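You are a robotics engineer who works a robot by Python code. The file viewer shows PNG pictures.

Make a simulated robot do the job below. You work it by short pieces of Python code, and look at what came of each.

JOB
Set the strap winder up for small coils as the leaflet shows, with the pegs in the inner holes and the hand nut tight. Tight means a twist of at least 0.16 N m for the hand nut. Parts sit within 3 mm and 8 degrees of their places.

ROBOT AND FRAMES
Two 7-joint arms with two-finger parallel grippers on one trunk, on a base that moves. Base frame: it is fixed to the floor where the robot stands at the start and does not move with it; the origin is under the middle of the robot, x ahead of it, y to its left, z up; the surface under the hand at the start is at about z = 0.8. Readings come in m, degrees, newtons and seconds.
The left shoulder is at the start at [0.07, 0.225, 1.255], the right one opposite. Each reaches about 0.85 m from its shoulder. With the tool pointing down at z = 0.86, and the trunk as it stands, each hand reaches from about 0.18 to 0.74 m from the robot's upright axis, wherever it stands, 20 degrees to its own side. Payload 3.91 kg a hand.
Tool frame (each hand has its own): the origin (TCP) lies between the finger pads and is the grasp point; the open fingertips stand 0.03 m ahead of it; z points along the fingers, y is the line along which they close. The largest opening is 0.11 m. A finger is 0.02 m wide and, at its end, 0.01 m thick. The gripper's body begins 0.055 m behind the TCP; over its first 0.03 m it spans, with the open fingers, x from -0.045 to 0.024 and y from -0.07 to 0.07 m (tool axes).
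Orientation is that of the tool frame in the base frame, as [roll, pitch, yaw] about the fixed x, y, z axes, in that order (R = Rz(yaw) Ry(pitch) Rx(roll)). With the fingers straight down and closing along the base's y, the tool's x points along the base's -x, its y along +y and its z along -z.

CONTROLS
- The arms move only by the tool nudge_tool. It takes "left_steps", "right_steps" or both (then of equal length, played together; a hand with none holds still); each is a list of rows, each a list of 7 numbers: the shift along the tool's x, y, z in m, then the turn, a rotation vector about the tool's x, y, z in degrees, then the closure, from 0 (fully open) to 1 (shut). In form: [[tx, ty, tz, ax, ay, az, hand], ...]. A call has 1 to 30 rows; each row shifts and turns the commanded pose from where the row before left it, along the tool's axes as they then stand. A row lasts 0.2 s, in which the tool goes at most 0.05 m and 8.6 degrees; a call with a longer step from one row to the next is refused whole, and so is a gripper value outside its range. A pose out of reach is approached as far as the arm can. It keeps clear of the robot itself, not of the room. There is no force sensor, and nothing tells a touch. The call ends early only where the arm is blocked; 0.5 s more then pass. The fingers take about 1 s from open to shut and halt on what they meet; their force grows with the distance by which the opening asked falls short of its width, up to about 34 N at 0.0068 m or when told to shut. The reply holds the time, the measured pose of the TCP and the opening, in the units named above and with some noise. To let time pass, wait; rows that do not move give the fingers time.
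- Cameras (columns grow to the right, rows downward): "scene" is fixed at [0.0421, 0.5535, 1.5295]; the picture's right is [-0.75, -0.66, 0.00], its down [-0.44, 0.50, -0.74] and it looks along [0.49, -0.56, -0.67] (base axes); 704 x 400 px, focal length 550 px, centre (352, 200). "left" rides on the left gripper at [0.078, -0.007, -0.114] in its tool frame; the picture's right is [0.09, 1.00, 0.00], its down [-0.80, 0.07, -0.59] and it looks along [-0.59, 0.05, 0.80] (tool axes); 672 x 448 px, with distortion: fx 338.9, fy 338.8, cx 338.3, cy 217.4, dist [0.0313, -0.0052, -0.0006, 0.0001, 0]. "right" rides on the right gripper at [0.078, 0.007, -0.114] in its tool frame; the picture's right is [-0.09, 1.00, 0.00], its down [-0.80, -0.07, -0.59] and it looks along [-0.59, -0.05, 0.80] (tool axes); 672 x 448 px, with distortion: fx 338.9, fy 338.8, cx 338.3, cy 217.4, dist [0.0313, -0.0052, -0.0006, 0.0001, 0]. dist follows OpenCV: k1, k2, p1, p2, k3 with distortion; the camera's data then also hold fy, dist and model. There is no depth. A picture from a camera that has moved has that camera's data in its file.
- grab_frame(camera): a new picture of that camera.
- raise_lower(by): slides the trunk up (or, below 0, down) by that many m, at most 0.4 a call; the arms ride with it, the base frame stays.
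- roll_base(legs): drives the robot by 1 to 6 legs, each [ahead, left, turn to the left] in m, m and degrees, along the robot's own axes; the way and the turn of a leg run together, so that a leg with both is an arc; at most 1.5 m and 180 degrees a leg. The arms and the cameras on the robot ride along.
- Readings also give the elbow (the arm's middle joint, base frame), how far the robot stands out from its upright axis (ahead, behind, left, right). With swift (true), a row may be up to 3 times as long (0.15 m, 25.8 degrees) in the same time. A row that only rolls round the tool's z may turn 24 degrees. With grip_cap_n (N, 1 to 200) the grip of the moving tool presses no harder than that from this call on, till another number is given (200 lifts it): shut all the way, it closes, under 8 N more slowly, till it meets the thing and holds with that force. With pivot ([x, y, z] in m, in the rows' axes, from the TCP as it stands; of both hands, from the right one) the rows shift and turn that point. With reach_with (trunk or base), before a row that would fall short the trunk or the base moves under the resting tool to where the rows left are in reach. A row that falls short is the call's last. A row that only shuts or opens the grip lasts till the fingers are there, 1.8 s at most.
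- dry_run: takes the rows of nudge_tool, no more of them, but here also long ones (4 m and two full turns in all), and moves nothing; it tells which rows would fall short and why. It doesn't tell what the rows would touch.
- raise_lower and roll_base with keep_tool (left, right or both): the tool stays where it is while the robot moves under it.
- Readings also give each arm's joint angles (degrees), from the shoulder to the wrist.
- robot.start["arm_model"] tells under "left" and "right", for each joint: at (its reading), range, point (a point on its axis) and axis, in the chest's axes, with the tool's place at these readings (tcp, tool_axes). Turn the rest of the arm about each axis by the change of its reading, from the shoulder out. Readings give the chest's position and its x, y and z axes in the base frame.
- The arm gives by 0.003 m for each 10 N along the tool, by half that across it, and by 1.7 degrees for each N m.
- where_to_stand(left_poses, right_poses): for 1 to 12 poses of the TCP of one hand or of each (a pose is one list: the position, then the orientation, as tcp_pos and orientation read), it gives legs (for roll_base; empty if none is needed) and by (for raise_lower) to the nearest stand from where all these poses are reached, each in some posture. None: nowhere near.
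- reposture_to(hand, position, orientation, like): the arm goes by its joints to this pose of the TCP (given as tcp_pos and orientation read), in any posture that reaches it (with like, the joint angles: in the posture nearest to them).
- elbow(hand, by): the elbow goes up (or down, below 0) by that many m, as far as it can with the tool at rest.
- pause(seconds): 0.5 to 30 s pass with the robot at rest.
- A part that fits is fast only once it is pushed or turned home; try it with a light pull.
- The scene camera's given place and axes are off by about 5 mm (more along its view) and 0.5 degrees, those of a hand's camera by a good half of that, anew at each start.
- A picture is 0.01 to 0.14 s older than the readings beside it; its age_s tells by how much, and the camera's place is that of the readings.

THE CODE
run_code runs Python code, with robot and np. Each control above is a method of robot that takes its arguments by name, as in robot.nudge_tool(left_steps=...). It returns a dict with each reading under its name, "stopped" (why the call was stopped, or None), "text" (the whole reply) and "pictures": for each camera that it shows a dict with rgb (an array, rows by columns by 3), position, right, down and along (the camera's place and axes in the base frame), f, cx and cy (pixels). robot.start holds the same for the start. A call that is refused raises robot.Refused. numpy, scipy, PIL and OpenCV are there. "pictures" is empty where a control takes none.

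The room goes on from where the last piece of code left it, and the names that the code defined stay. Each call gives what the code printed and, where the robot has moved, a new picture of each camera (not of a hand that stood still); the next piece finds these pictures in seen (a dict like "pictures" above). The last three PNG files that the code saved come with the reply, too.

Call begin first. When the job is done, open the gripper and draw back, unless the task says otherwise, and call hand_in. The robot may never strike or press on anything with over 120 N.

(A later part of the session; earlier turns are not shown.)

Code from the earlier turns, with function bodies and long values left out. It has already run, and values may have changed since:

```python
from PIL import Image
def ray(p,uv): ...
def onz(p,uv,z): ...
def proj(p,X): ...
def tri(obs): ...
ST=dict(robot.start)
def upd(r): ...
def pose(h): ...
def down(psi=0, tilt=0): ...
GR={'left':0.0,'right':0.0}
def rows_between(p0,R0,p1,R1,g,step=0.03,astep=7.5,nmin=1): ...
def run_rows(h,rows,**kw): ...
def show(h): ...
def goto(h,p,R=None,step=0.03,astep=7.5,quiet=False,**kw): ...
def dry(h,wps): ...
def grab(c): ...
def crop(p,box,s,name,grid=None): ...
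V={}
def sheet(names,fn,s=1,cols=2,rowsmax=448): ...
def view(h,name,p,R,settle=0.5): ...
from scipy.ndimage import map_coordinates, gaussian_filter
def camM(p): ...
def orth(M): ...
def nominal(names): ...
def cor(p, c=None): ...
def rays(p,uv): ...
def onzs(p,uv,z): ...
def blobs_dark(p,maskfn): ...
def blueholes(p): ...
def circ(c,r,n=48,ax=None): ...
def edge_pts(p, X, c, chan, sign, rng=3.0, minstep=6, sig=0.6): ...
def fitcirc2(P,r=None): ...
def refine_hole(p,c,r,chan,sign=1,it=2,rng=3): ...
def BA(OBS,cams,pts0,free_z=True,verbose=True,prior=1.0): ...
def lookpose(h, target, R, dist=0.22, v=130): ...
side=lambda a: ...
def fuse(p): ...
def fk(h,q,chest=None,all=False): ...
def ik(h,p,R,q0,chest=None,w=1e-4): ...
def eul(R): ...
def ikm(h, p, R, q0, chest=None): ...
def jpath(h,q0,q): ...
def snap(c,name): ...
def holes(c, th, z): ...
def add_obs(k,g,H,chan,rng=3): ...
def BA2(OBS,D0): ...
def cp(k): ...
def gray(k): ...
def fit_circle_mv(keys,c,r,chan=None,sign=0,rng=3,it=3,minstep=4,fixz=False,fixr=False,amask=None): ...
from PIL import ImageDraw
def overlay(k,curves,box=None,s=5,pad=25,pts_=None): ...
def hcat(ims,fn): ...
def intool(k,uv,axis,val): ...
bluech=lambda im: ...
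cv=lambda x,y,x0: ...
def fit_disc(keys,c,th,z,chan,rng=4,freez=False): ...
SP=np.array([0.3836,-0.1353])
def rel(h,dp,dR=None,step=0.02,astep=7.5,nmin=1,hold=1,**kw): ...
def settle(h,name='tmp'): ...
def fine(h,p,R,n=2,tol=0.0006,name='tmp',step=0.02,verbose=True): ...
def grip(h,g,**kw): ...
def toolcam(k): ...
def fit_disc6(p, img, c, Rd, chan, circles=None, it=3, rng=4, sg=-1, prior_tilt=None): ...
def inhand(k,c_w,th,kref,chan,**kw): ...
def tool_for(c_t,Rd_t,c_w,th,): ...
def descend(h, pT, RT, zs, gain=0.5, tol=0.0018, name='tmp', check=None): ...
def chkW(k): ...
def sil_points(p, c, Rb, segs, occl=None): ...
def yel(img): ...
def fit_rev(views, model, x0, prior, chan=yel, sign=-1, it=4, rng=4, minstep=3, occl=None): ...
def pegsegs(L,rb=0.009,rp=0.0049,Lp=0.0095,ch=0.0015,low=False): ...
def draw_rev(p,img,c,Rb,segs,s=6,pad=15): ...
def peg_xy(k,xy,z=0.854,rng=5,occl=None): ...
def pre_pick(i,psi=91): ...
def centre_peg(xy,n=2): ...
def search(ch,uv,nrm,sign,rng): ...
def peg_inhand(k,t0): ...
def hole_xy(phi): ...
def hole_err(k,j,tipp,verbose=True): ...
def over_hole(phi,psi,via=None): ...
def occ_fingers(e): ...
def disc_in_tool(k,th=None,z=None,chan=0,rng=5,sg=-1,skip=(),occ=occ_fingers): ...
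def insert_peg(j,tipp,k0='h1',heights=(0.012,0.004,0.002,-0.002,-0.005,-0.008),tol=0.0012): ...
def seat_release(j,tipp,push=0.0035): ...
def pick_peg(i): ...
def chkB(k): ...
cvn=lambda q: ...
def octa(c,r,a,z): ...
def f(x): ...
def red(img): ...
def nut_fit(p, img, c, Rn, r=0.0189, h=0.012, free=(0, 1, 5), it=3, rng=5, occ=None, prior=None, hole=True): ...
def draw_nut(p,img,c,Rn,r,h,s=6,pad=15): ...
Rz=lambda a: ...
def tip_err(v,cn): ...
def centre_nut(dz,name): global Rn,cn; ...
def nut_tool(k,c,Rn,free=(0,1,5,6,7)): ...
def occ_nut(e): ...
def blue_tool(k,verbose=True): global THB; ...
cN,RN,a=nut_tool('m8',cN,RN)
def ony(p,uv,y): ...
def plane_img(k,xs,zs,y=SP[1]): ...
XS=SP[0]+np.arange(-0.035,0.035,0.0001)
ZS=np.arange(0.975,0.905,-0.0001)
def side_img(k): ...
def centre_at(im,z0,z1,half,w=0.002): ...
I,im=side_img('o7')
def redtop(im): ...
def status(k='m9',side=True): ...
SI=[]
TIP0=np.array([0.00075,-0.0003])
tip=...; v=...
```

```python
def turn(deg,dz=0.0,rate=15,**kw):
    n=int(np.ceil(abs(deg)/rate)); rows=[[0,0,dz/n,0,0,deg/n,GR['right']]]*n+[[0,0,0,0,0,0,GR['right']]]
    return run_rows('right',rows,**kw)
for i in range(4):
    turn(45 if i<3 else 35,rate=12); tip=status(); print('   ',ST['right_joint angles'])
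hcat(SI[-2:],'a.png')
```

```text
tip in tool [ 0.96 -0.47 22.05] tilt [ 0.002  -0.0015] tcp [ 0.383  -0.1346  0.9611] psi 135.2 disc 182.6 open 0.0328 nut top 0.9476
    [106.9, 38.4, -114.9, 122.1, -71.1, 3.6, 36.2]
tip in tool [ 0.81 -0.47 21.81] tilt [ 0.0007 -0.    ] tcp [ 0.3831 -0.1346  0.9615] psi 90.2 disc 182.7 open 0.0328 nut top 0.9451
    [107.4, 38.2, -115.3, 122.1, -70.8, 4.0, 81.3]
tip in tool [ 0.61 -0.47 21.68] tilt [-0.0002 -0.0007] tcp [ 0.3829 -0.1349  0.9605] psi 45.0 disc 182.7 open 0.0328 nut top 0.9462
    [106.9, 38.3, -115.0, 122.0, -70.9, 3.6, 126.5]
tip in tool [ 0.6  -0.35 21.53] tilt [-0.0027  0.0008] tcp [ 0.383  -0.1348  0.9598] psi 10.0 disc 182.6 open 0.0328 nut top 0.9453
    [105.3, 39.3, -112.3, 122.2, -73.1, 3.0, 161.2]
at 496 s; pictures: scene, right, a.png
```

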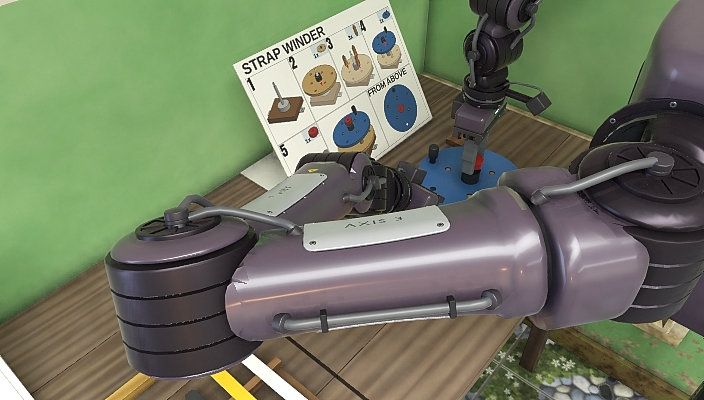

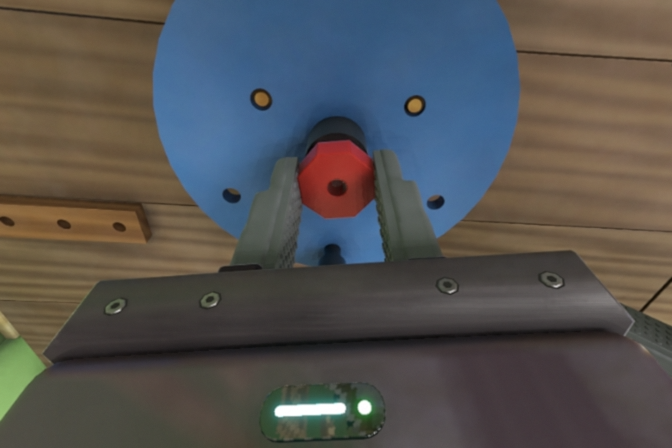

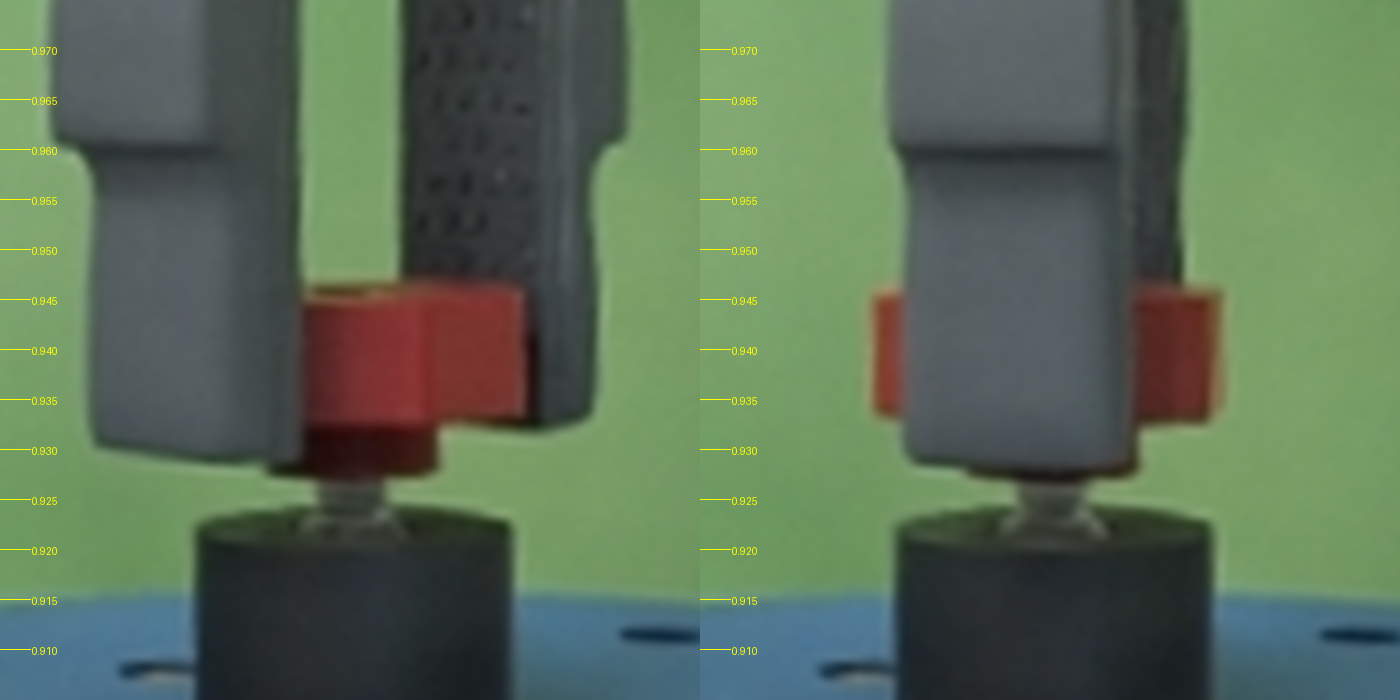

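```python
def psi_vis(k):
    c,Rd=blue_tool(k,False); return Rd.as_euler('xyz',degrees=True)[2]
def nut_ang(k,z=0.0157):
    o=nut_fit(toolcam(k),V[k]['rgb'],[0,-0.0003,z],RN0,r=0.0183,h=0.012,free=(0,1,5,6)); return (o[1].as_euler('xyz',degrees=True)[2])%45-22.5,o[0]
RN0=RN
def regrip(back,ztip,cap):
    global tip
    grip('right',0.55)
    t=status(side=False)
    turn(-back,rate=21)
    for i in range(3):
        t=status(side=False); e=np.r_[t[:2]-[0.0006,-0.0004],t[2]-ztip]; a,c=nut_ang('m9'); print('   nut ang',round(a,2),c*1000)
        if np.abs(e).max()<0.0005 and abs(a)<1.5: break
        if i<2: rel('right',V['m9']['R'].apply(e)*[0.8,0.8,1],Rz(-a) if abs(a)>=1.5 else None)
    grip('right',1.0,grip_cap_n=cap); upd(robot.pause(seconds=0.7))
    tip=status(side=False); a,c=nut_ang('m9'); print('   nut ang',round(a,2),c*1000)
def stroke(total,inc=45,pitch=0.00125,rate=12):
    global tip
    done=0
    while done<total-0.01:
        d=min(inc,total-done); p0=(V['m9']['R'].as_euler('xyz',degrees=True)[2]); o0=ST['right_opening']
        turn(d,dz=pitch*d/360,rate=rate); done+=d; tip=status(side=False)
        p1=(V['m9']['R'].as_euler('xyz',degrees=True)[2]); a,c=nut_ang('m9'); lag=d-((p0-p1)%360)
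        print(f'   done {done} lag {lag:.2f} nut ang {a:.2f}')
        if abs(a)>1.5 or lag>0.6 or ST['right_opening']>o0+0.0003: print('RESISTS'); return False
    return True
regrip(315,0.0216,10)
ok=stroke(315)
status(); SI[-1].save('a.png')
```

```text
right opening 0.0497
tip in tool [ 0.34 -0.64 20.98] tilt [-0.0014  0.0014] tcp [ 0.3832 -0.1342  0.9599] psi 10.0 disc 182.7 open 0.0497
tip in tool [ 0.33 -0.27 20.46] tilt [0.0019 0.0017] tcp [ 0.384  -0.1349  0.9595] psi 325.1 disc 182.6 open 0.0497
   nut ang -0.77 [-0.3705 -0.4633 15.7   ]
tip in tool [ 0.86 -0.13 21.9 ] tilt [0.0025 0.0015] tcp [ 0.3836 -0.1353  0.9612] psi 325.1 disc 182.6 open 0.0497
   nut ang -0.88 [ 0.9698 -0.2427 15.7   ]
right opening 0.0327
tip in tool [ 1.23 -0.22 22.14] tilt [0.0018 0.0032] tcp [ 0.3839 -0.1358  0.9611] psi 325.0 disc 182.6 open 0.0327
   nut ang -0.87 [ 1.6038 -0.2828 15.7   ]
tip in tool [ 1.41 -0.1  21.92] tilt [0.001  0.0001] tcp [ 0.3838 -0.1357  0.9609] psi 279.8 disc 182.6 open 0.0327
   done 45 lag -0.23 nut ang -1.36
tip in tool [ 1.52 -0.07 21.75] tilt [-0.0018  0.0007] tcp [ 0.3836 -0.1354  0.9602] psi 234.8 disc 182.6 open 0.0327
   done 90 lag 0.01 nut ang -1.37
tip in tool [ 1.68 -0.14 21.68] tilt [ 0.0024 -0.0016] tcp [ 0.3828 -0.1351  0.9605] psi 189.9 disc 182.7 open 0.0331
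   done 135 lag 0.12 nut ang -1.56
RESISTS
tip in tool [ 1.67 -0.14 21.69] tilt [ 0.0021 -0.0015] tcp [ 0.3828 -0.1351  0.9605] psi 189.9 disc 182.7 open 0.0331 nut top 0.9449
at 512 s; pictures: scene, right, a.png
```

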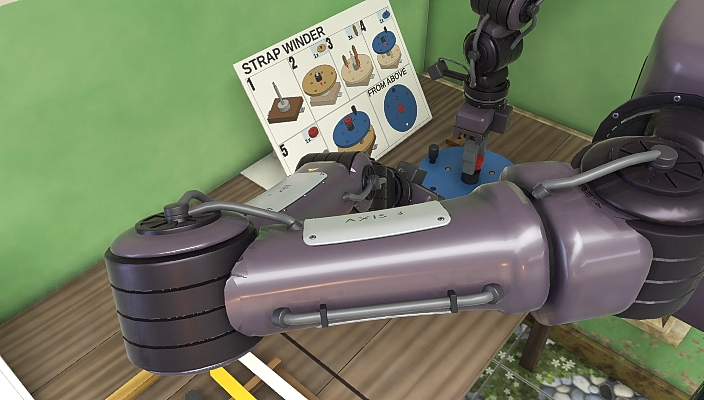

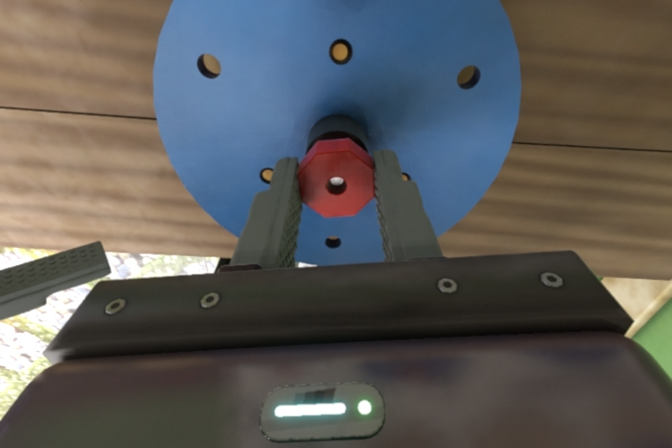

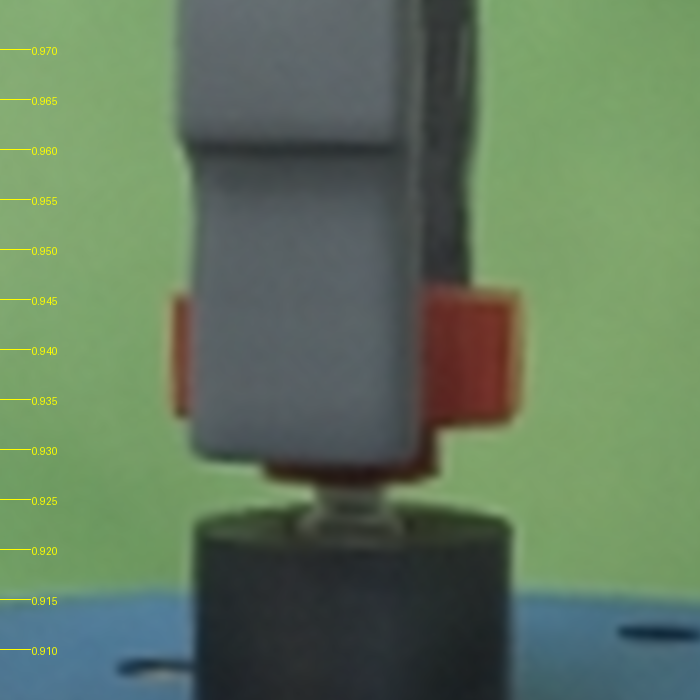

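```python
def stroke(total,inc=45,pitch=0.00125,rate=12,amax=3.0):
    global tip
    done=0
    while done<total-0.01:
        d=min(inc,total-done); p0=(V['m9']['R'].as_euler('xyz',degrees=True)[2])
        turn(d,dz=pitch*d/360,rate=rate); done+=d; tip=status(side=False)
        p1=(V['m9']['R'].as_euler('xyz',degrees=True)[2]); a,c=nut_ang('m9'); lag=d-((p0-p1)%360)
        print(f'   done {done} lag {lag:.2f} nut ang {a:.2f} c {(c*1000).round(1)}')
        if abs(a)>amax or lag>0.7 or ST['right_opening']>0.0338: print('RESISTS'); return False
    return True
ok=stroke(180); status()
if ok:
    regrip(315,tip[2]-0.0003,10)
    ok=stroke(315); status()
hcat(SI[-2:],'a.png')
```

```text
tip in tool [ 1.45 -0.4  21.66] tilt [-0.0045 -0.0021] tcp [ 0.3829 -0.1345  0.9604] psi 144.9 disc 182.7 open 0.0331
   done 45 lag -0.04 nut ang -1.36 c [ 1.3 -0.3 15.7]
tip in tool [ 1.3  -0.45 21.41] tilt [-0.0034  0.0013] tcp [ 0.3831 -0.134   0.9606] psi 100.1 disc 182.6 open 0.0331
   done 90 lag 0.22 nut ang 0.03 c [ 0.9 -0.3 15.7]
tip in tool [ 1.11 -0.41 21.29] tilt [-0.0038  0.0026] tcp [ 0.3835 -0.1342  0.9604] psi 54.9 disc 182.6 open 0.0331
   done 135 lag -0.23 nut ang -1.14 c [ 1.5 -0.2 15.7]
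tip in tool [ 0.98 -0.35 21.15] tilt [-0.0027  0.0021] tcp [ 0.3842 -0.1343  0.9598] psi 10.1 disc 182.7 open 0.0331
   done 180 lag 0.19 nut ang -0.60 c [ 1.5 -0.2 15.7]
tip in tool [ 0.98 -0.35 21.15] tilt [-0.0029  0.0021] tcp [ 0.3842 -0.1343  0.9598] psi 10.1 disc 182.7 open 0.0331 nut top 0.9447
right opening 0.0499
tip in tool [ 0.69 -0.28 22.03] tilt [-0.0016  0.0022] tcp [ 0.3844 -0.1346  0.9607] psi 10.1 disc 182.7 open 0.0499
tip in tool [ 0.82 -0.58 21.76] tilt [0.0061 0.0001] tcp [ 0.3844 -0.1353  0.9603] psi 324.9 disc 182.6 open 0.0499
   nut ang -1.24 [ 1.5141 -0.6559 15.7   ]
tip in tool [ 0.23 -0.63 21.15] tilt [ 0.0061 -0.0004] tcp [ 0.3841 -0.1347  0.96  ] psi 324.9 disc 182.6 open 0.0499
   nut ang -1.09 [ 0.5425 -0.7334 15.7   ]
right opening 0.033
tip in tool [ 0.14 -0.2  20.94] tilt [0.0009 0.0021] tcp [ 0.3835 -0.1353  0.96  ] psi 325.0 disc 182.7 open 0.033
   nut ang -0.9 [ 0.4333 -0.2948 15.7   ]
tip in tool [ 0.34 -0.15 20.72] tilt [0.0016 0.0004] tcp [ 0.3838 -0.1349  0.9597] psi 280.1 disc 182.6 open 0.033
   done 45 lag 0.11 nut ang -1.47 c [ 0.4 -0.3 15.7]
tip in tool [ 0.48 -0.01 20.53] tilt [-0.0007  0.0026] tcp [ 0.3848 -0.1354  0.9596] psi 234.9 disc 182.6 open 0.033
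   done 90 lag -0.16 nut ang -1.98 c [ 0.3 -0.3 15.7]
tip in tool [ 0.66 -0.15 20.55] tilt [ 0.0046 -0.0025] tcp [ 0.3842 -0.1354  0.9591] psi 190.1 disc 182.6 open 0.033
   done 135 lag 0.17 nut ang -1.78 c [ 0.3 -0.3 15.7]
tip in tool [ 0.65 -0.49 20.46] tilt [ 0.0025 -0.0035] tcp [ 0.384  -0.1353  0.959 ] psi 145.0 disc 182.6 open 0.033
   done 180 lag -0.13 nut ang -1.02 c [ 0.4 -0.4 15.7]
tip in tool [ 0.56 -0.48 20.29] tilt [0.002  0.0001] tcp [ 0.3836 -0.135   0.9591] psi 100.3 disc 182.6 open 0.033
   done 225 lag 0.32 nut ang -1.74 c [ 0.6 -0.3 15.7]
tip in tool [ 0.32 -0.48 20.72] tilt [-0.0054 -0.0015] tcp [ 0.3829 -0.135   0.9593] psi 54.8 disc 182.6 open 0.033
   done 270 lag -0.52 nut ang -0.52 c [ 0.9 -0.2 15.7]
tip in tool [ 0.2  -0.31 20.64] tilt [-0.0007  0.0041] tcp [ 0.3833 -0.1345  0.9595] psi 9.9 disc 182.7 open 0.033
   done 315 lag 0.15 nut ang -0.78 c [ 1.1 -0.2 15.7]
tip in tool [ 0.21 -0.32 20.66] tilt [-0.0003  0.0038] tcp [ 0.3834 -0.1345  0.9595] psi 9.9 disc 182.7 open 0.033 nut top 0.9434
at 543 s; pictures: scene, right, a.png
```

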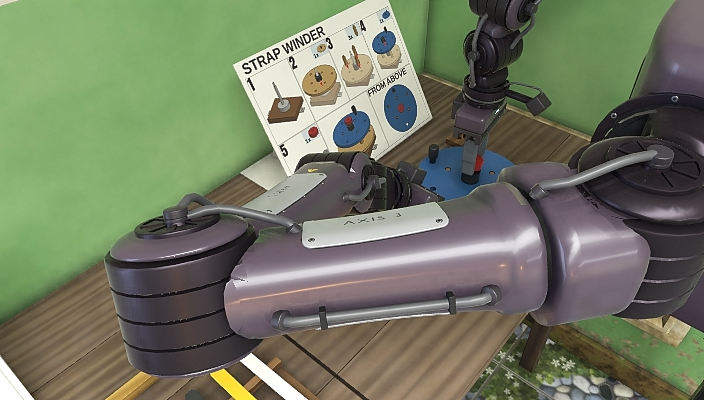

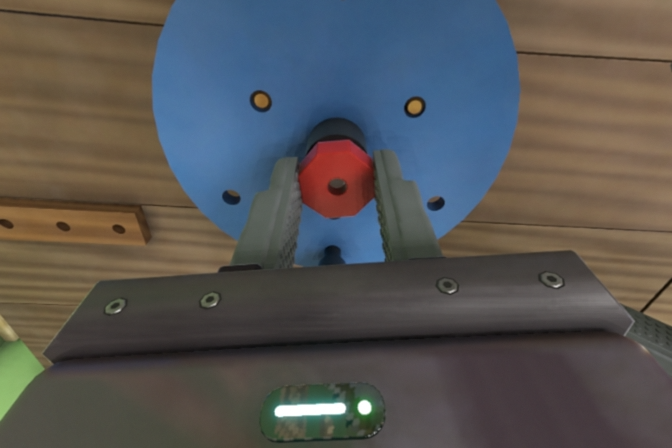

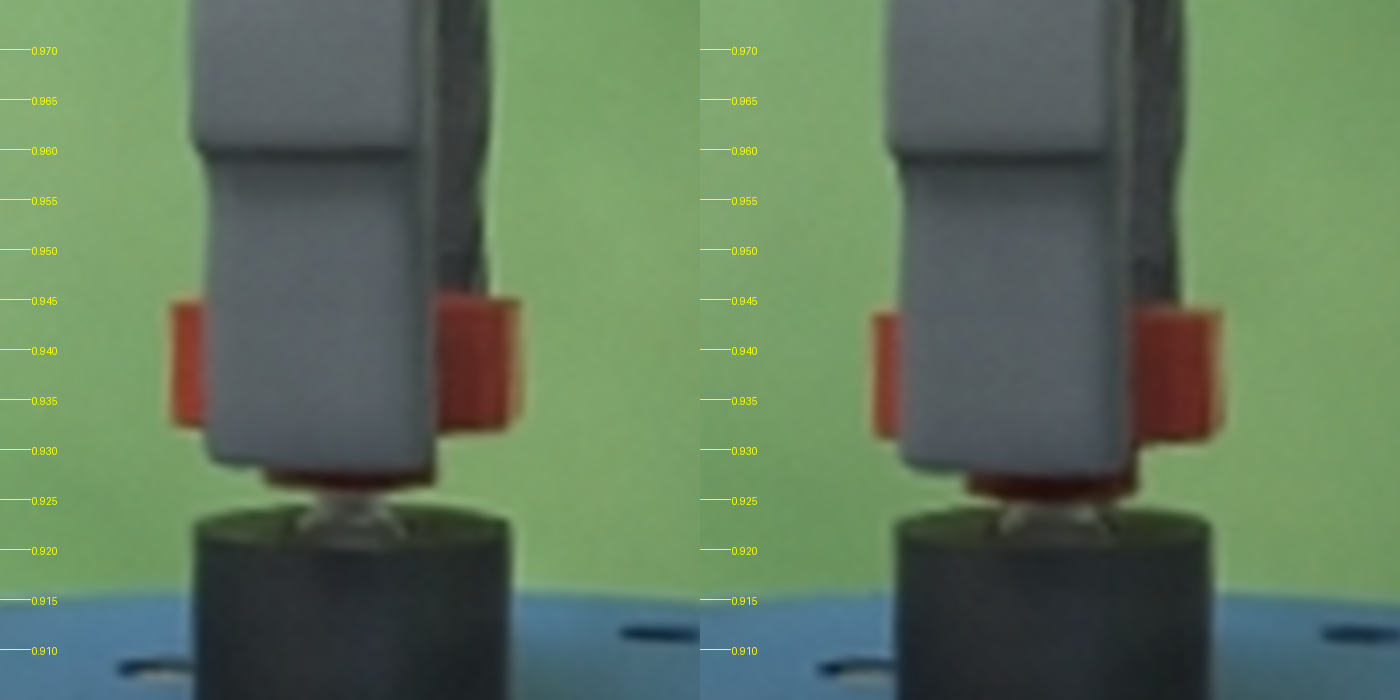

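```python
regrip(315,0.0197,10)
ok=stroke(315,inc=22.5); status()
hcat(SI[-2:],'a.png')
```

```text
right opening 0.05
tip in tool [ 0.12 -0.63 20.75] tilt [0.001  0.0036] tcp [ 0.3831 -0.1342  0.9595] psi 9.9 disc 182.7 open 0.05
tip in tool [-0.33 -0.41 20.94] tilt [0.0013 0.0008] tcp [ 0.3837 -0.1342  0.9594] psi 325.0 disc 182.7 open 0.05
   nut ang -0.86 [ 0.5422 -0.4576 15.7   ]
tip in tool [ 0.15 -0.27 19.33] tilt [0.0011 0.0009] tcp [ 0.3838 -0.1356  0.9585] psi 325.1 disc 182.7 open 0.05
   nut ang -0.58 [ 0.0877 -0.3899 15.7   ]
right opening 0.0327
tip in tool [-0.19 -0.21 19.44] tilt [0.0054 0.0016] tcp [ 0.3833 -0.136   0.9589] psi 325.0 disc 182.6 open 0.0327
   nut ang -0.67 [-0.1895 -0.3035 15.7   ]
tip in tool [-0.07 -0.15 19.25] tilt [0.0085 0.0004] tcp [ 0.3842 -0.1349  0.9586] psi 302.4 disc 182.6 open 0.0327
   done 22.5 lag -0.12 nut ang -1.06 c [-0.2 -0.3 15.7]
tip in tool [-0.12 -0.09 19.2 ] tilt [ 0.0054 -0.0007] tcp [ 0.3838 -0.1356  0.9584] psi 279.9 disc 182.6 open 0.0327
   done 45.0 lag -0.01 nut ang -1.28 c [-0.2 -0.3 15.7]
tip in tool [-0.   -0.16 19.12] tilt [ 0.0062 -0.0034] tcp [ 0.3847 -0.1347  0.9585] psi 257.5 disc 182.7 open 0.0327
   done 67.5 lag 0.09 nut ang -0.47 c [-0.2 -0.4 15.7]
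tip in tool [ 0.13 -0.08 19.01] tilt [ 0.0064 -0.0014] tcp [ 0.3843 -0.135   0.9582] psi 235.0 disc 182.6 open 0.0327
   done 90.0 lag -0.02 nut ang -0.84 c [-0.5 -0.4 15.7]
tip in tool [ 0.14 -0.16 19.07] tilt [ 0.0056 -0.0016] tcp [ 0.3846 -0.1352  0.9581] psi 212.5 disc 182.6 open 0.0327
   done 112.5 lag 0.04 nut ang -0.33 c [-0.8 -0.4 15.7]
tip in tool [ 0.27 -0.17 18.89] tilt [0.0073 0.0001] tcp [ 0.3841 -0.1358  0.9577] psi 190.0 disc 182.7 open 0.0327
   done 135.0 lag 0.00 nut ang -1.53 c [-0.3 -0.4 15.7]
tip in tool [ 0.15 -0.35 18.94] tilt [-0.0014 -0.0029] tcp [ 0.3848 -0.1366  0.9585] psi 167.5 disc 182.6 open 0.0327
   done 157.5 lag -0.06 nut ang -1.83 c [-0.3 -0.4 15.7]
tip in tool [ 0.24 -0.48 18.8 ] tilt [ 0.0012 -0.004 ] tcp [ 0.3847 -0.136   0.9584] psi 144.9 disc 182.6 open 0.0327
   done 180.0 lag -0.08 nut ang -0.62 c [-0.3 -0.3 15.7]
tip in tool [ 0.37 -0.57 18.54] tilt [ 0.005  -0.0053] tcp [ 0.384  -0.1365  0.9573] psi 122.4 disc 182.6 open 0.0327
   done 202.5 lag 0.06 nut ang -0.66 c [-0.2 -0.3 15.7]
tip in tool [ 0.12 -0.47 18.59] tilt [-0.0004 -0.0015] tcp [ 0.3835 -0.1361  0.9581] psi 100.0 disc 182.6 open 0.0327
   done 225.0 lag 0.03 nut ang -1.73 c [-0.3 -0.3 15.7]
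tip in tool [ 0.14 -0.43 18.42] tilt [0.0038 0.    ] tcp [ 0.3833 -0.1355  0.9581] psi 77.4 disc 182.7 open 0.0327
   done 247.5 lag -0.08 nut ang -0.38 c [-0.4 -0.3 15.7]
tip in tool [ 0.03 -0.48 18.36] tilt [0.0062 0.0011] tcp [ 0.3834 -0.136   0.9583] psi 54.9 disc 182.7 open 0.0327
   done 270.0 lag 0.02 nut ang -0.07 c [-0.3 -0.3 15.7]
tip in tool [-0.09 -0.38 18.5 ] tilt [-0.0017  0.0046] tcp [ 0.383  -0.1355  0.9578] psi 32.5 disc 182.7 open 0.0327
   done 292.5 lag 0.12 nut ang -0.29 c [-0.1 -0.3 15.7]
tip in tool [-0.05 -0.32 18.47] tilt [0.008  0.0053] tcp [ 0.383  -0.135   0.9579] psi 10.0 disc 182.7 open 0.0327
   done 315.0 lag -0.03 nut ang -0.79 c [ 0.1 -0.3 15.7]
tip in tool [-0.03 -0.33 18.45] tilt [0.0085 0.0058] tcp [ 0.3831 -0.135   0.9579] psi 10.0 disc 182.7 open 0.0327 nut top 0.9415
at 573 s; pictures: scene, a.png
```

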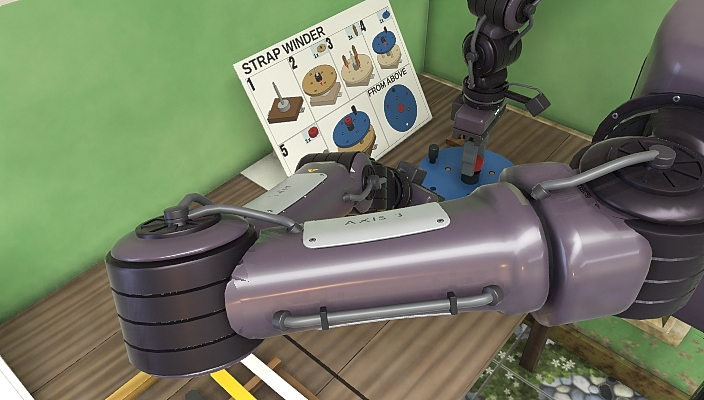

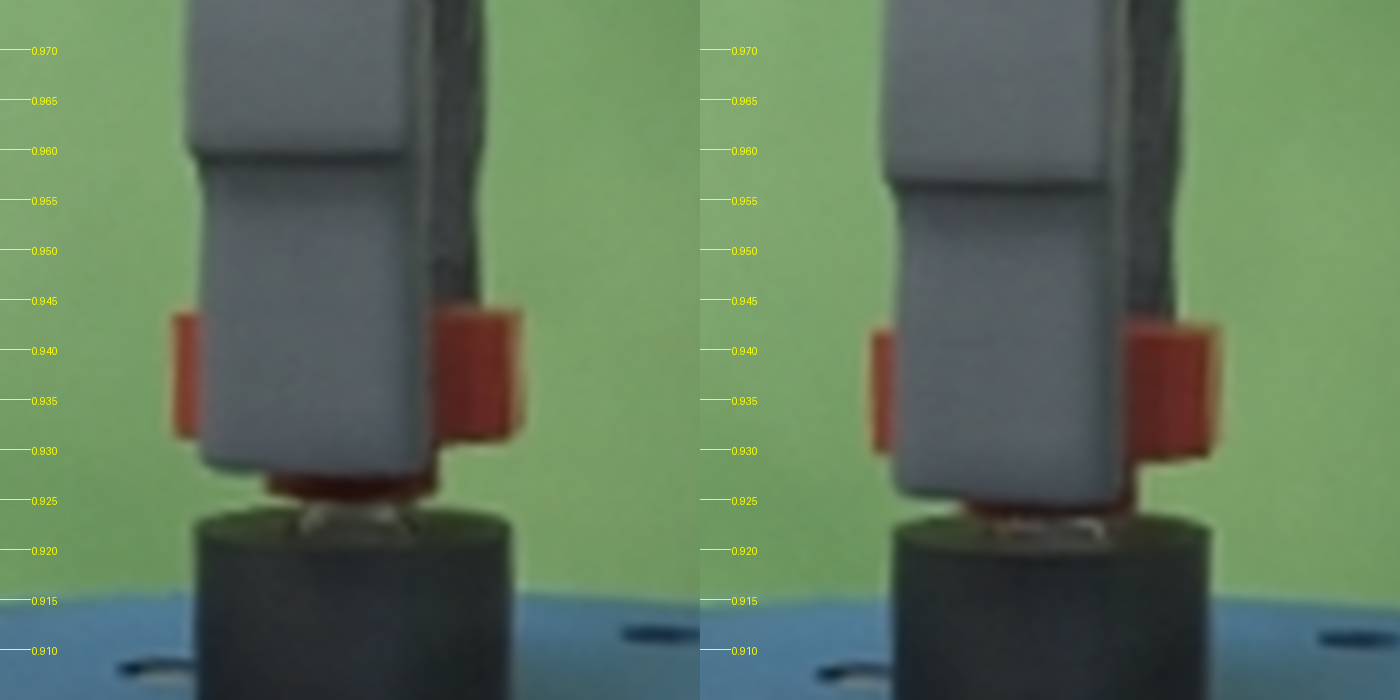

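```python
regrip(315,0.0186,10)
ok=stroke(315,inc=22.5); status()
hcat(SI[-2:],'a.png')
```

```text
right opening 0.0494
tip in tool [ 0.47 -0.3  19.47] tilt [-0.0023  0.0028] tcp [ 0.3842 -0.1356  0.9585] psi 10.0 disc 182.7 open 0.0494
tip in tool [ 0.74 -0.55 19.6 ] tilt [0.006  0.0001] tcp [ 0.3845 -0.1348  0.9581] psi 325.0 disc 182.6 open 0.0494
   nut ang -0.56 [ 1.4492 -0.5978 15.7   ]
tip in tool [ 0.23 -0.64 19.  ] tilt [0.0065 0.0002] tcp [ 0.3835 -0.1347  0.9585] psi 324.9 disc 182.6 open 0.0494
   nut ang -0.42 [ 0.5526 -0.7281 15.7   ]
right opening 0.0328
tip in tool [ 0.37 -0.21 19.09] tilt [0.0009 0.0008] tcp [ 0.3832 -0.1348  0.9582] psi 324.9 disc 182.5 open 0.0328
   nut ang -0.48 [ 0.8782 -0.242  15.7   ]
tip in tool [ 0.52 -0.16 18.91] tilt [ 0.0045 -0.0002] tcp [ 0.384  -0.135   0.9586] psi 302.5 disc 182.6 open 0.0328
   done 22.5 lag 0.05 nut ang -0.95 c [ 0.8 -0.3 15.7]
tip in tool [ 0.58 -0.1  18.85] tilt [ 0.003  -0.0009] tcp [ 0.3837 -0.1353  0.9578] psi 280.0 disc 182.7 open 0.0328
   done 45.0 lag -0.02 nut ang -0.81 c [ 0.9 -0.3 15.7]
tip in tool [ 0.64 -0.13 18.74] tilt [ 0.0019 -0.0026] tcp [ 0.3836 -0.1353  0.9583] psi 257.6 disc 182.6 open 0.0328
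   done 67.5 lag 0.10 nut ang -0.42 c [ 0.9 -0.3 15.7]
tip in tool [ 0.74 -0.02 18.66] tilt [ 0.0018 -0.0004] tcp [ 0.3842 -0.1359  0.9583] psi 235.0 disc 182.5 open 0.0328
   done 90.0 lag -0.08 nut ang -1.53 c [ 0.8 -0.3 15.7]
tip in tool [ 0.77 -0.14 18.65] tilt [ 0.0014 -0.0024] tcp [ 0.3837 -0.1353  0.958 ] psi 212.5 disc 182.7 open 0.0328
   done 112.5 lag 0.03 nut ang -0.69 c [ 0.9 -0.3 15.7]
tip in tool [ 0.91 -0.16 18.5 ] tilt [ 0.0032 -0.0021] tcp [ 0.3834 -0.1356  0.9577] psi 190.0 disc 182.6 open 0.0328
   done 135.0 lag -0.00 nut ang -1.63 c [ 0.5 -0.3 15.7]
tip in tool [ 0.74 -0.37 18.55] tilt [-0.0025 -0.0044] tcp [ 0.3837 -0.1353  0.9574] psi 167.5 disc 182.6 open 0.0328
   done 157.5 lag -0.05 nut ang -0.50 c [ 0.7 -0.4 15.7]
tip in tool [ 0.82 -0.46 18.43] tilt [-0.0017 -0.0048] tcp [ 0.3835 -0.1361  0.9571] psi 144.9 disc 182.6 open 0.0328
   done 180.0 lag -0.02 nut ang -0.56 c [ 0.7 -0.3 15.7]
tip in tool [ 0.89 -0.55 18.14] tilt [-0.0005 -0.0053] tcp [ 0.3837 -0.1356  0.9579] psi 122.6 disc 182.7 open 0.0328
   done 202.5 lag 0.19 nut ang -0.71 c [ 0.7 -0.3 15.7]
tip in tool [ 0.72 -0.49 18.12] tilt [-0.0039 -0.0021] tcp [ 0.3836 -0.1352  0.9571] psi 99.9 disc 182.6 open 0.0328
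   done 225.0 lag -0.18 nut ang -0.83 c [ 0.8 -0.2 15.7]
tip in tool [ 0.7  -0.45 18.03] tilt [-0.001  -0.0004] tcp [ 0.3835 -0.1357  0.9576] psi 77.5 disc 182.7 open 0.0328
   done 247.5 lag 0.05 nut ang -0.88 c [ 0.7 -0.2 15.7]
tip in tool [ 0.55 -0.5  17.91] tilt [-0.0033 -0.0019] tcp [ 0.3838 -0.135   0.9571] psi 55.0 disc 182.6 open 0.0328
   done 270.0 lag -0.01 nut ang -1.10 c [ 1.  -0.2 15.7]
tip in tool [ 0.43 -0.44 17.95] tilt [-0.005  -0.0009] tcp [ 0.3829 -0.1355  0.9578] psi 32.5 disc 182.6 open 0.0328
   done 292.5 lag -0.00 nut ang -0.54 c [ 1.  -0.2 15.7]
tip in tool [ 0.3  -0.34 17.98] tilt [-0.0022  0.0027] tcp [ 0.3835 -0.1352  0.957 ] psi 10.3 disc 182.7 open 0.0329
   done 315.0 lag 0.35 nut ang -0.65 c [ 0.9 -0.2 15.7]
tip in tool [ 0.31 -0.33 18.  ] tilt [-0.0019  0.0028] tcp [ 0.3835 -0.1352  0.957 ] psi 10.3 disc 182.7 open 0.0329 nut top 0.9404
at 601 s; pictures: scene, a.png
```

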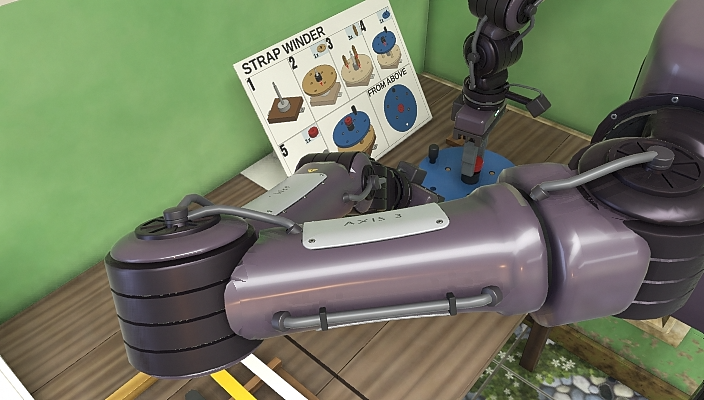

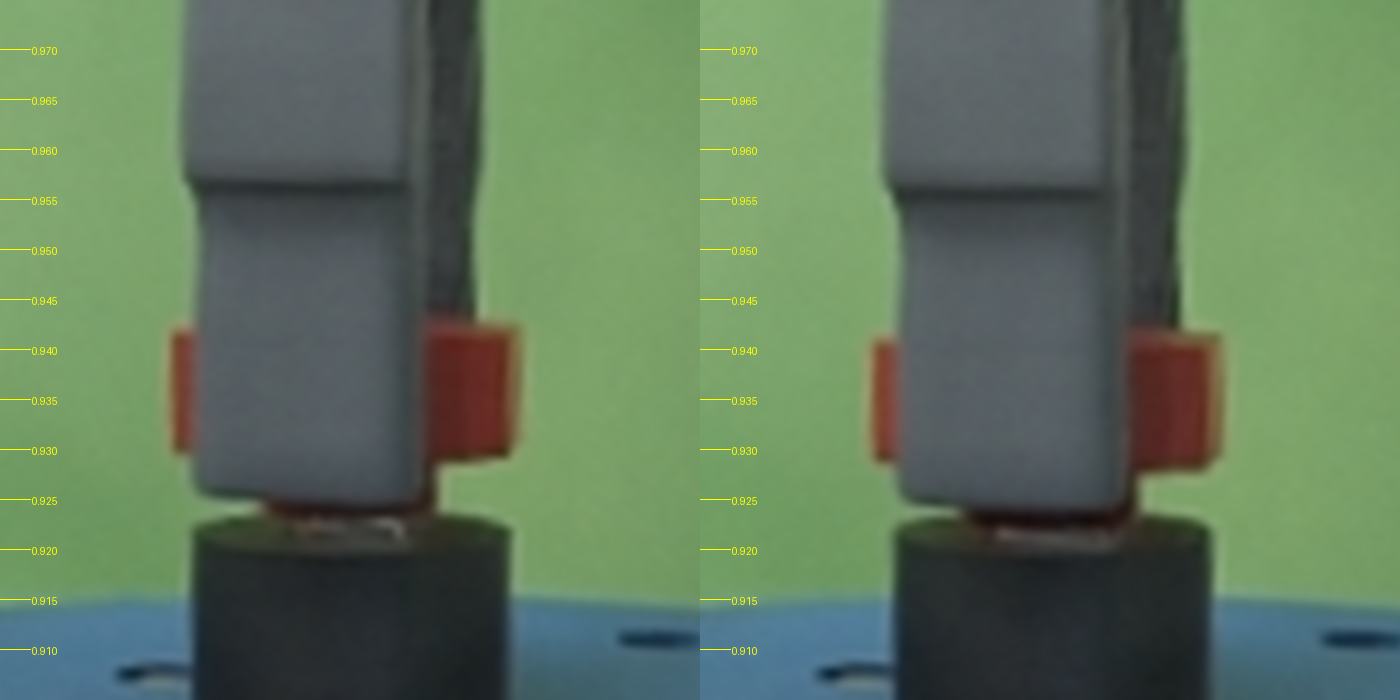

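```python
pv0=psi_vis('m9'); 
grip('right',0.55); status(side=False); print('spring on release',psi_vis('m9')-pv0)
regrip(180,0.0182,10)
def creep(n,d=5,lagmax=0.55):
    global tip
    p0=psi_vis('m9'); out=[]
    for i in range(n):
        turn(d,dz=0.00125*d/360,rate=2.5); settle('right','m9'); pv=psi_vis('m9'); a,c=nut_ang('m9')
        lag=d*(i+1)-abs((pv-p0+180)%360-180); print(f'cmd {d*(i+1)} lag {lag:.2f} nut ang {a:.2f} open {ST["right_opening"]} j7 {ST["right_joint angles"][6]}')
        if lag>lagmax or abs(a)>3 or ST['right_opening']>0.0337: print('RESISTS'); return False
    return True
ok=creep(12); status()
SI[-1].save('a.png')
```

```text
right opening 0.05
tip in tool [ 0.14 -0.19 18.66] tilt [-0.0004  0.0028] tcp [ 0.3834 -0.136   0.9577] psi 10.3 disc 182.7 open 0.05
spring on release -0.004421732230033726
right opening 0.05
tip in tool [ 0.16 -0.19 18.68] tilt [-0.0002  0.0029] tcp [ 0.3834 -0.136   0.9578] psi 10.3 disc 182.7 open 0.05
tip in tool [ 0.75 -0.17 18.59] tilt [ 0.0084 -0.0067] tcp [ 0.3836 -0.1357  0.9581] psi 189.9 disc 182.6 open 0.05
   nut ang -2.0 [ 0.9351 -0.2967 15.7   ]
tip in tool [ 0.88 -0.57 18.02] tilt [ 0.0074 -0.0068] tcp [ 0.3844 -0.1348  0.9578] psi 191.8 disc 182.5 open 0.05
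   nut ang -0.28 [ 0.7091 -0.7374 15.7   ]
right opening 0.0329
tip in tool [ 0.62 -0.16 18.08] tilt [ 0.0028 -0.0019] tcp [ 0.3833 -0.1359  0.9575] psi 191.8 disc 182.6 open 0.0329
   nut ang -0.17 [ 0.6376 -0.3743 15.7   ]
cmd 5 lag 0.84 nut ang -1.79 open 0.0329 j7 -13.5
RESISTS
tip in tool [ 0.36 -0.21 18.17] tilt [ 0.0007 -0.0048] tcp [ 0.3836 -0.1357  0.9578] psi 187.7 disc 182.7 open 0.0329 nut top 0.9402
at 614 s; pictures: scene, right, a.png
```

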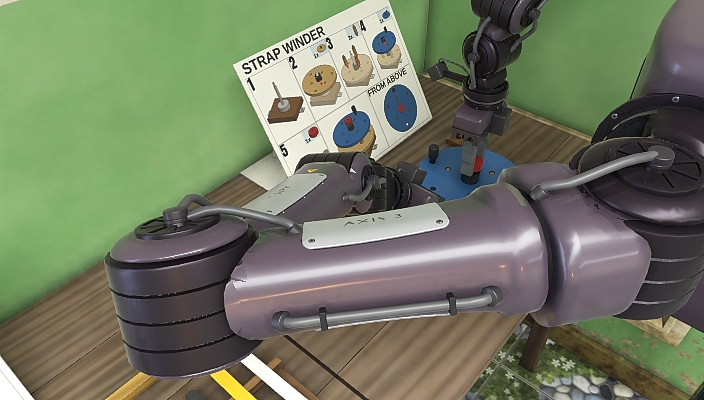

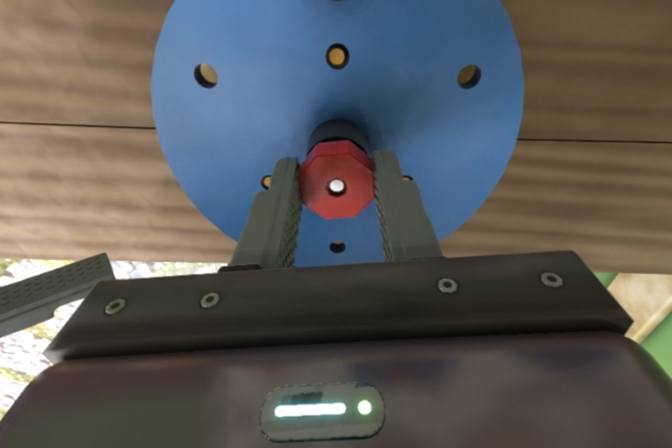

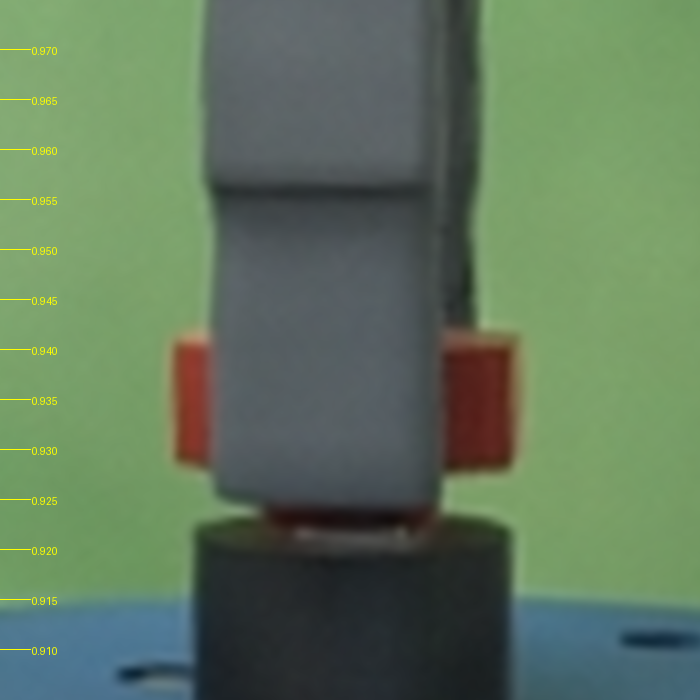

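```python
LOG=[]
def creep2(n,d=4,amax=4.0,lagmax=1.2):
    p0=psi_vis('m9'); a0,_=nut_ang('m9')
    for i in range(n):
        turn(d,dz=0.00125*d/360,rate=2); settle('right','m9'); pv=psi_vis('m9'); a,c=nut_ang('m9')
        hand=abs((pv-p0+180)%360-180); lag=d*(i+1)-hand
        print(f'cmd {d*(i+1)} hand {hand:.2f} lag {lag:.2f} nut in hand {a:.2f} nut turned {hand+a-a0:.2f} open {ST["right_opening"]} j7 {ST["right_joint angles"][6]} psi {(V["m9"]["R"].as_euler("xyz",degrees=True)[2]+180)%360:.2f}')
        if lag>lagmax or abs(a)>amax or ST['right_opening']>0.034: print('RESISTS'); return False
    return True
ok=creep2(8,lagmax=0.5)
crop(V['m9'],(270,120,410,240),6,'a.png')
```

```text
cmd 4 hand 4.09 lag -0.09 nut in hand -4.40 nut turned 1.39 open 0.0333 j7 -9.4 psi 183.62
RESISTS
at 615 s; pictures: scene, right, a.png
```

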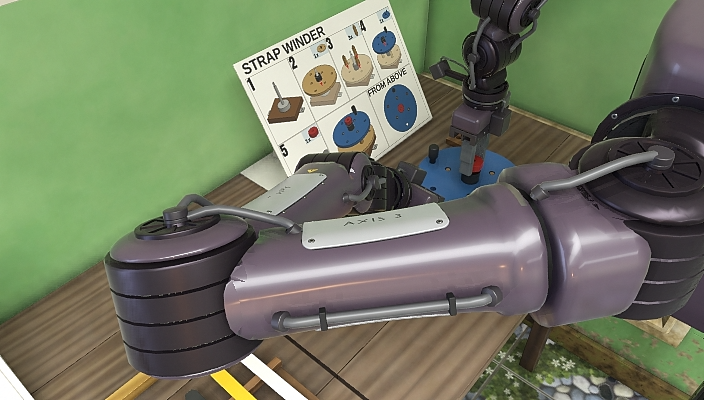

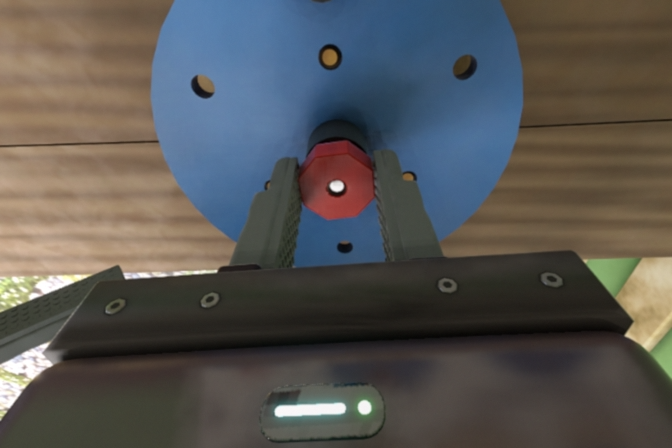

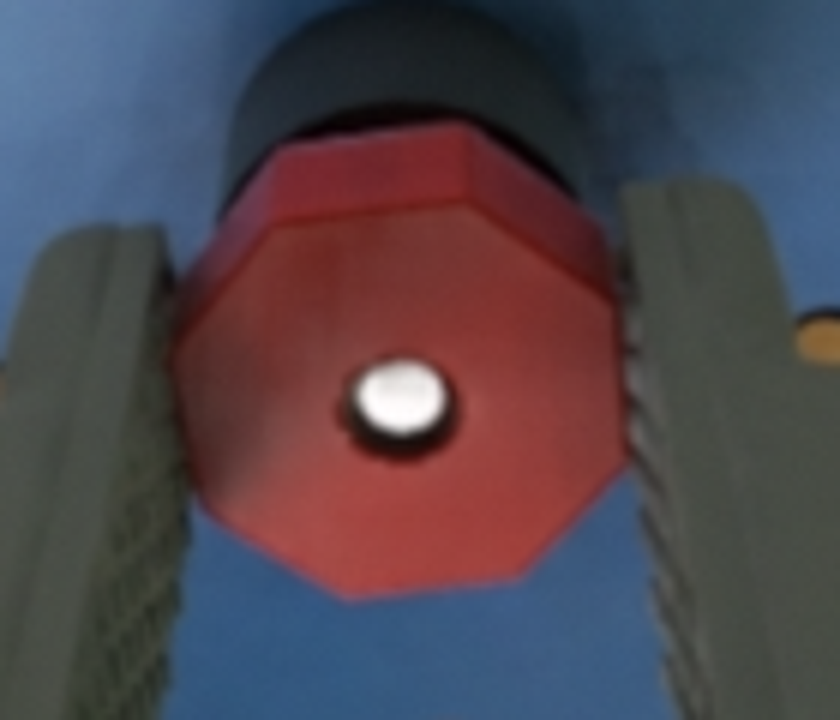

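```python
def pv(): settle('right','m9'); return psi_vis('m9')
pA=pv(); aA,_=nut_ang('m9'); print('held',pA,aA)
grip('right',0.55); pB_=pv(); aB,_=nut_ang('m9'); print('released',pB_,aB,'spring',pB_-pA)
p=pB_
for d,rate in ((-10,12),(-2,2),(5,2.5),(4,2),(3,2),(-6,12),(2,2),(2,2),(2,2)):
    turn(d,rate=rate); q=pv(); print(d,'moved',round(q-p,2),'cum',round(q-pB_,2),ST['right_joint angles'][6]); p=q
print(nut_ang('m9'))
```

```text
held -179.027113841948 -4.383179932175395
right opening 0.0492
released -179.5481517617353 -4.702363629669875 spring -0.5210379197873181
-10 moved 9.98 cum 9.98 -18.8
-2 moved 2.01 cum 11.99 -20.8
5 moved -4.92 cum 7.07 -16.0
4 moved -4.08 cum 2.98 -12.2
3 moved -2.98 cum 0.01 -9.0
-6 moved 5.89 cum 5.89 -14.8
2 moved -1.78 cum 4.11 -12.8
2 moved -2.0 cum 2.11 -11.0
2 moved -2.21 cum -0.1 -8.8
(np.float64(-5.010862054880462), array([0.0001, 0.0001, 0.0157]))
at 629 s; pictures: scene, right
```

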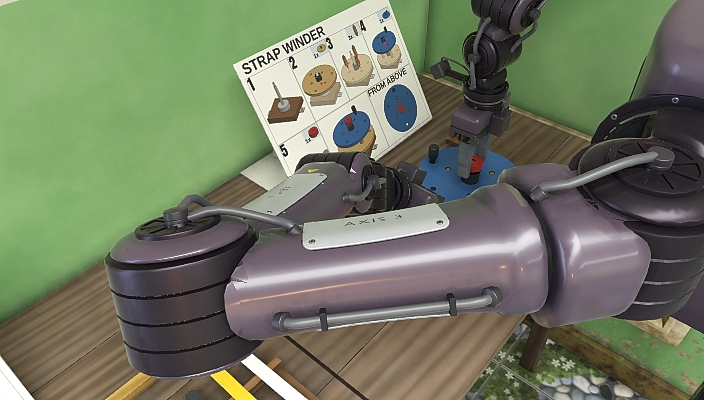

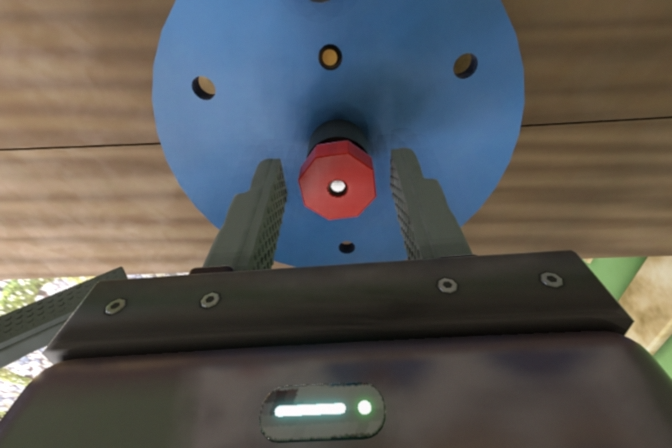

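```python
def nut_abs(n=3):
    out=[]
    for i in range(n):
        settle('right','m9'); out.append((psi_vis('m9'),nut_ang('m9')[0]))
    return np.mean(np.array(out)%[360,1e9]-[0,0],0) if False else (np.mean([o[0]%360 for o in out]),np.mean([o[1] for o in out]))
turn(-4.6,rate=12); h0,a0=nut_abs(); print('open',h0,a0,status(side=False))
grip('right',1.0,grip_cap_n=12); upd(robot.pause(seconds=0.7)); h1,a1=nut_abs(); print('closed',h1,a1)
for i in range(4):
    turn(1.0,rate=1); h,a=nut_abs(2); lag=(i+1)-(h0-h); print(f'cmd {i+1} hand {h0-h:.2f} lag {lag:.2f} nut turned {(h0-h)+(a-a0):.2f} in hand {a:.2f} open {ST["right_opening"]}')
    if lag>0.7: break
grip('right',0.55); h2,a2=nut_abs(); print('released: spring',round(h-h2,2),'nut turned in all',round((h0-h2)+(a2-a0),2))
```

```text
tip in tool [ 0.17  0.03 18.09] tilt [ 0.0031 -0.003 ] tcp [ 0.3835 -0.1348  0.9562] psi 187.7 disc 182.6 open 0.0492
open 185.1296030563799 -0.07402664121118126 [0.0002 0.     0.0181]
right opening 0.0333
closed 185.01982762388104 -0.29026972251772065
cmd 1 hand 0.96 lag 0.04 nut turned 0.18 in hand -0.86 open 0.0326
cmd 2 hand 1.64 lag 0.36 nut turned 0.11 in hand -1.61 open 0.0328
cmd 3 hand 2.55 lag 0.45 nut turned 0.39 in hand -2.23 open 0.033
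cmd 4 hand 3.67 lag 0.33 nut turned 0.71 in hand -3.03 open 0.0329
right opening 0.0488
released: spring 0.5 nut turned in all 0.73
at 645 s; pictures: scene
```

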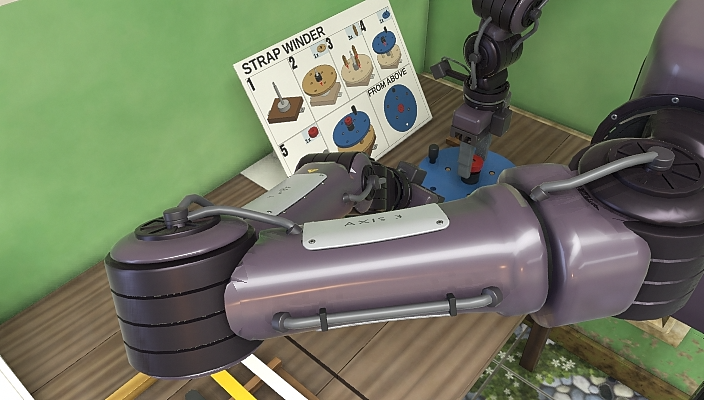

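```python
turn(a2,rate=12); h0,a0=nut_abs(); print('open',h0,a0)
grip('right',1.0,grip_cap_n=20); upd(robot.pause(seconds=0.7)); h1,a1=nut_abs(); print('closed',h1,a1)
cmd=0
for i in range(5):
    d=2.0 if i==0 else 1.0; cmd+=d
    turn(d,rate=1); h,a=nut_abs(2); lag=cmd-(h0-h); print(f'cmd {cmd} hand {h0-h:.2f} lag {lag:.2f} nut turned {(h0-h)+(a-a0):.2f} in hand {a:.2f} open {ST["right_opening"]}')
    if lag>0.72: break
grip('right',0.55); h2,a2=nut_abs(); print('released: spring',round(h-h2,2),'nut turned in all',round((h0-h2)+(a2-a0),2))
```

```text
open 184.34177159241798 0.0326586553050087
right opening 0.0327
closed 184.245673144044 -0.170994472696691
cmd 2.0 hand 1.31 lag 0.69 nut turned -0.20 in hand -1.48 open 0.0327
cmd 3.0 hand 2.38 lag 0.62 nut turned 0.75 in hand -1.60 open 0.0327
cmd 4.0 hand 3.21 lag 0.79 nut turned 1.56 in hand -1.62 open 0.0327
right opening 0.0498
released: spring 0.52 nut turned in all 1.66
at 659 s; pictures: scene
```

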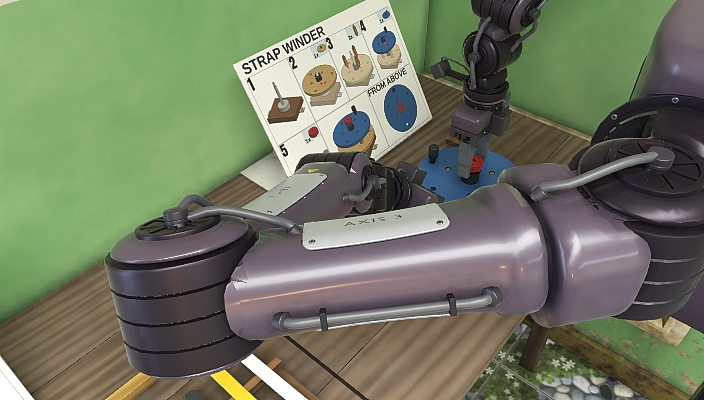

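```python
turn(a2,rate=12); h0,a0=nut_abs(); print('open',h0,a0)
grip('right',1.0,grip_cap_n=20); upd(robot.pause(seconds=0.7)); h1,a1=nut_abs(); print('closed',h1,a1)
cmd=0
for i in range(7):
    d=2.0; cmd+=d
    turn(d,rate=1); h,a=nut_abs(2); lag=cmd-(h0-h); print(f'cmd {cmd} hand {h0-h:.2f} lag {lag:.2f} nut turned {(h0-h)+(a-a0):.2f} in hand {a:.2f} open {ST["right_opening"]}')
    if lag>1.0 or a<-3.2: break
grip('right',0.55); h2,a2=nut_abs(); print('released: spring',round(h-h2,2),'nut turned in all',round((h0-h2)+(a2-a0),2))
```

```text
open 182.2826245935007 -0.370082140691224
right opening 0.0327
closed 182.45037883094437 -0.06326049696267451
cmd 2.0 hand 1.24 lag 0.76 nut turned 0.38 in hand -1.24 open 0.0326
cmd 4.0 hand 3.16 lag 0.84 nut turned 1.96 in hand -1.57 open 0.0326
cmd 6.0 hand 5.21 lag 0.79 nut turned 3.87 in hand -1.71 open 0.0326
cmd 8.0 hand 6.75 lag 1.25 nut turned 4.11 in hand -3.01 open 0.0328
right opening 0.0497
released: spring 1.02 nut turned in all 4.44
at 676 s; pictures: scene, right
```

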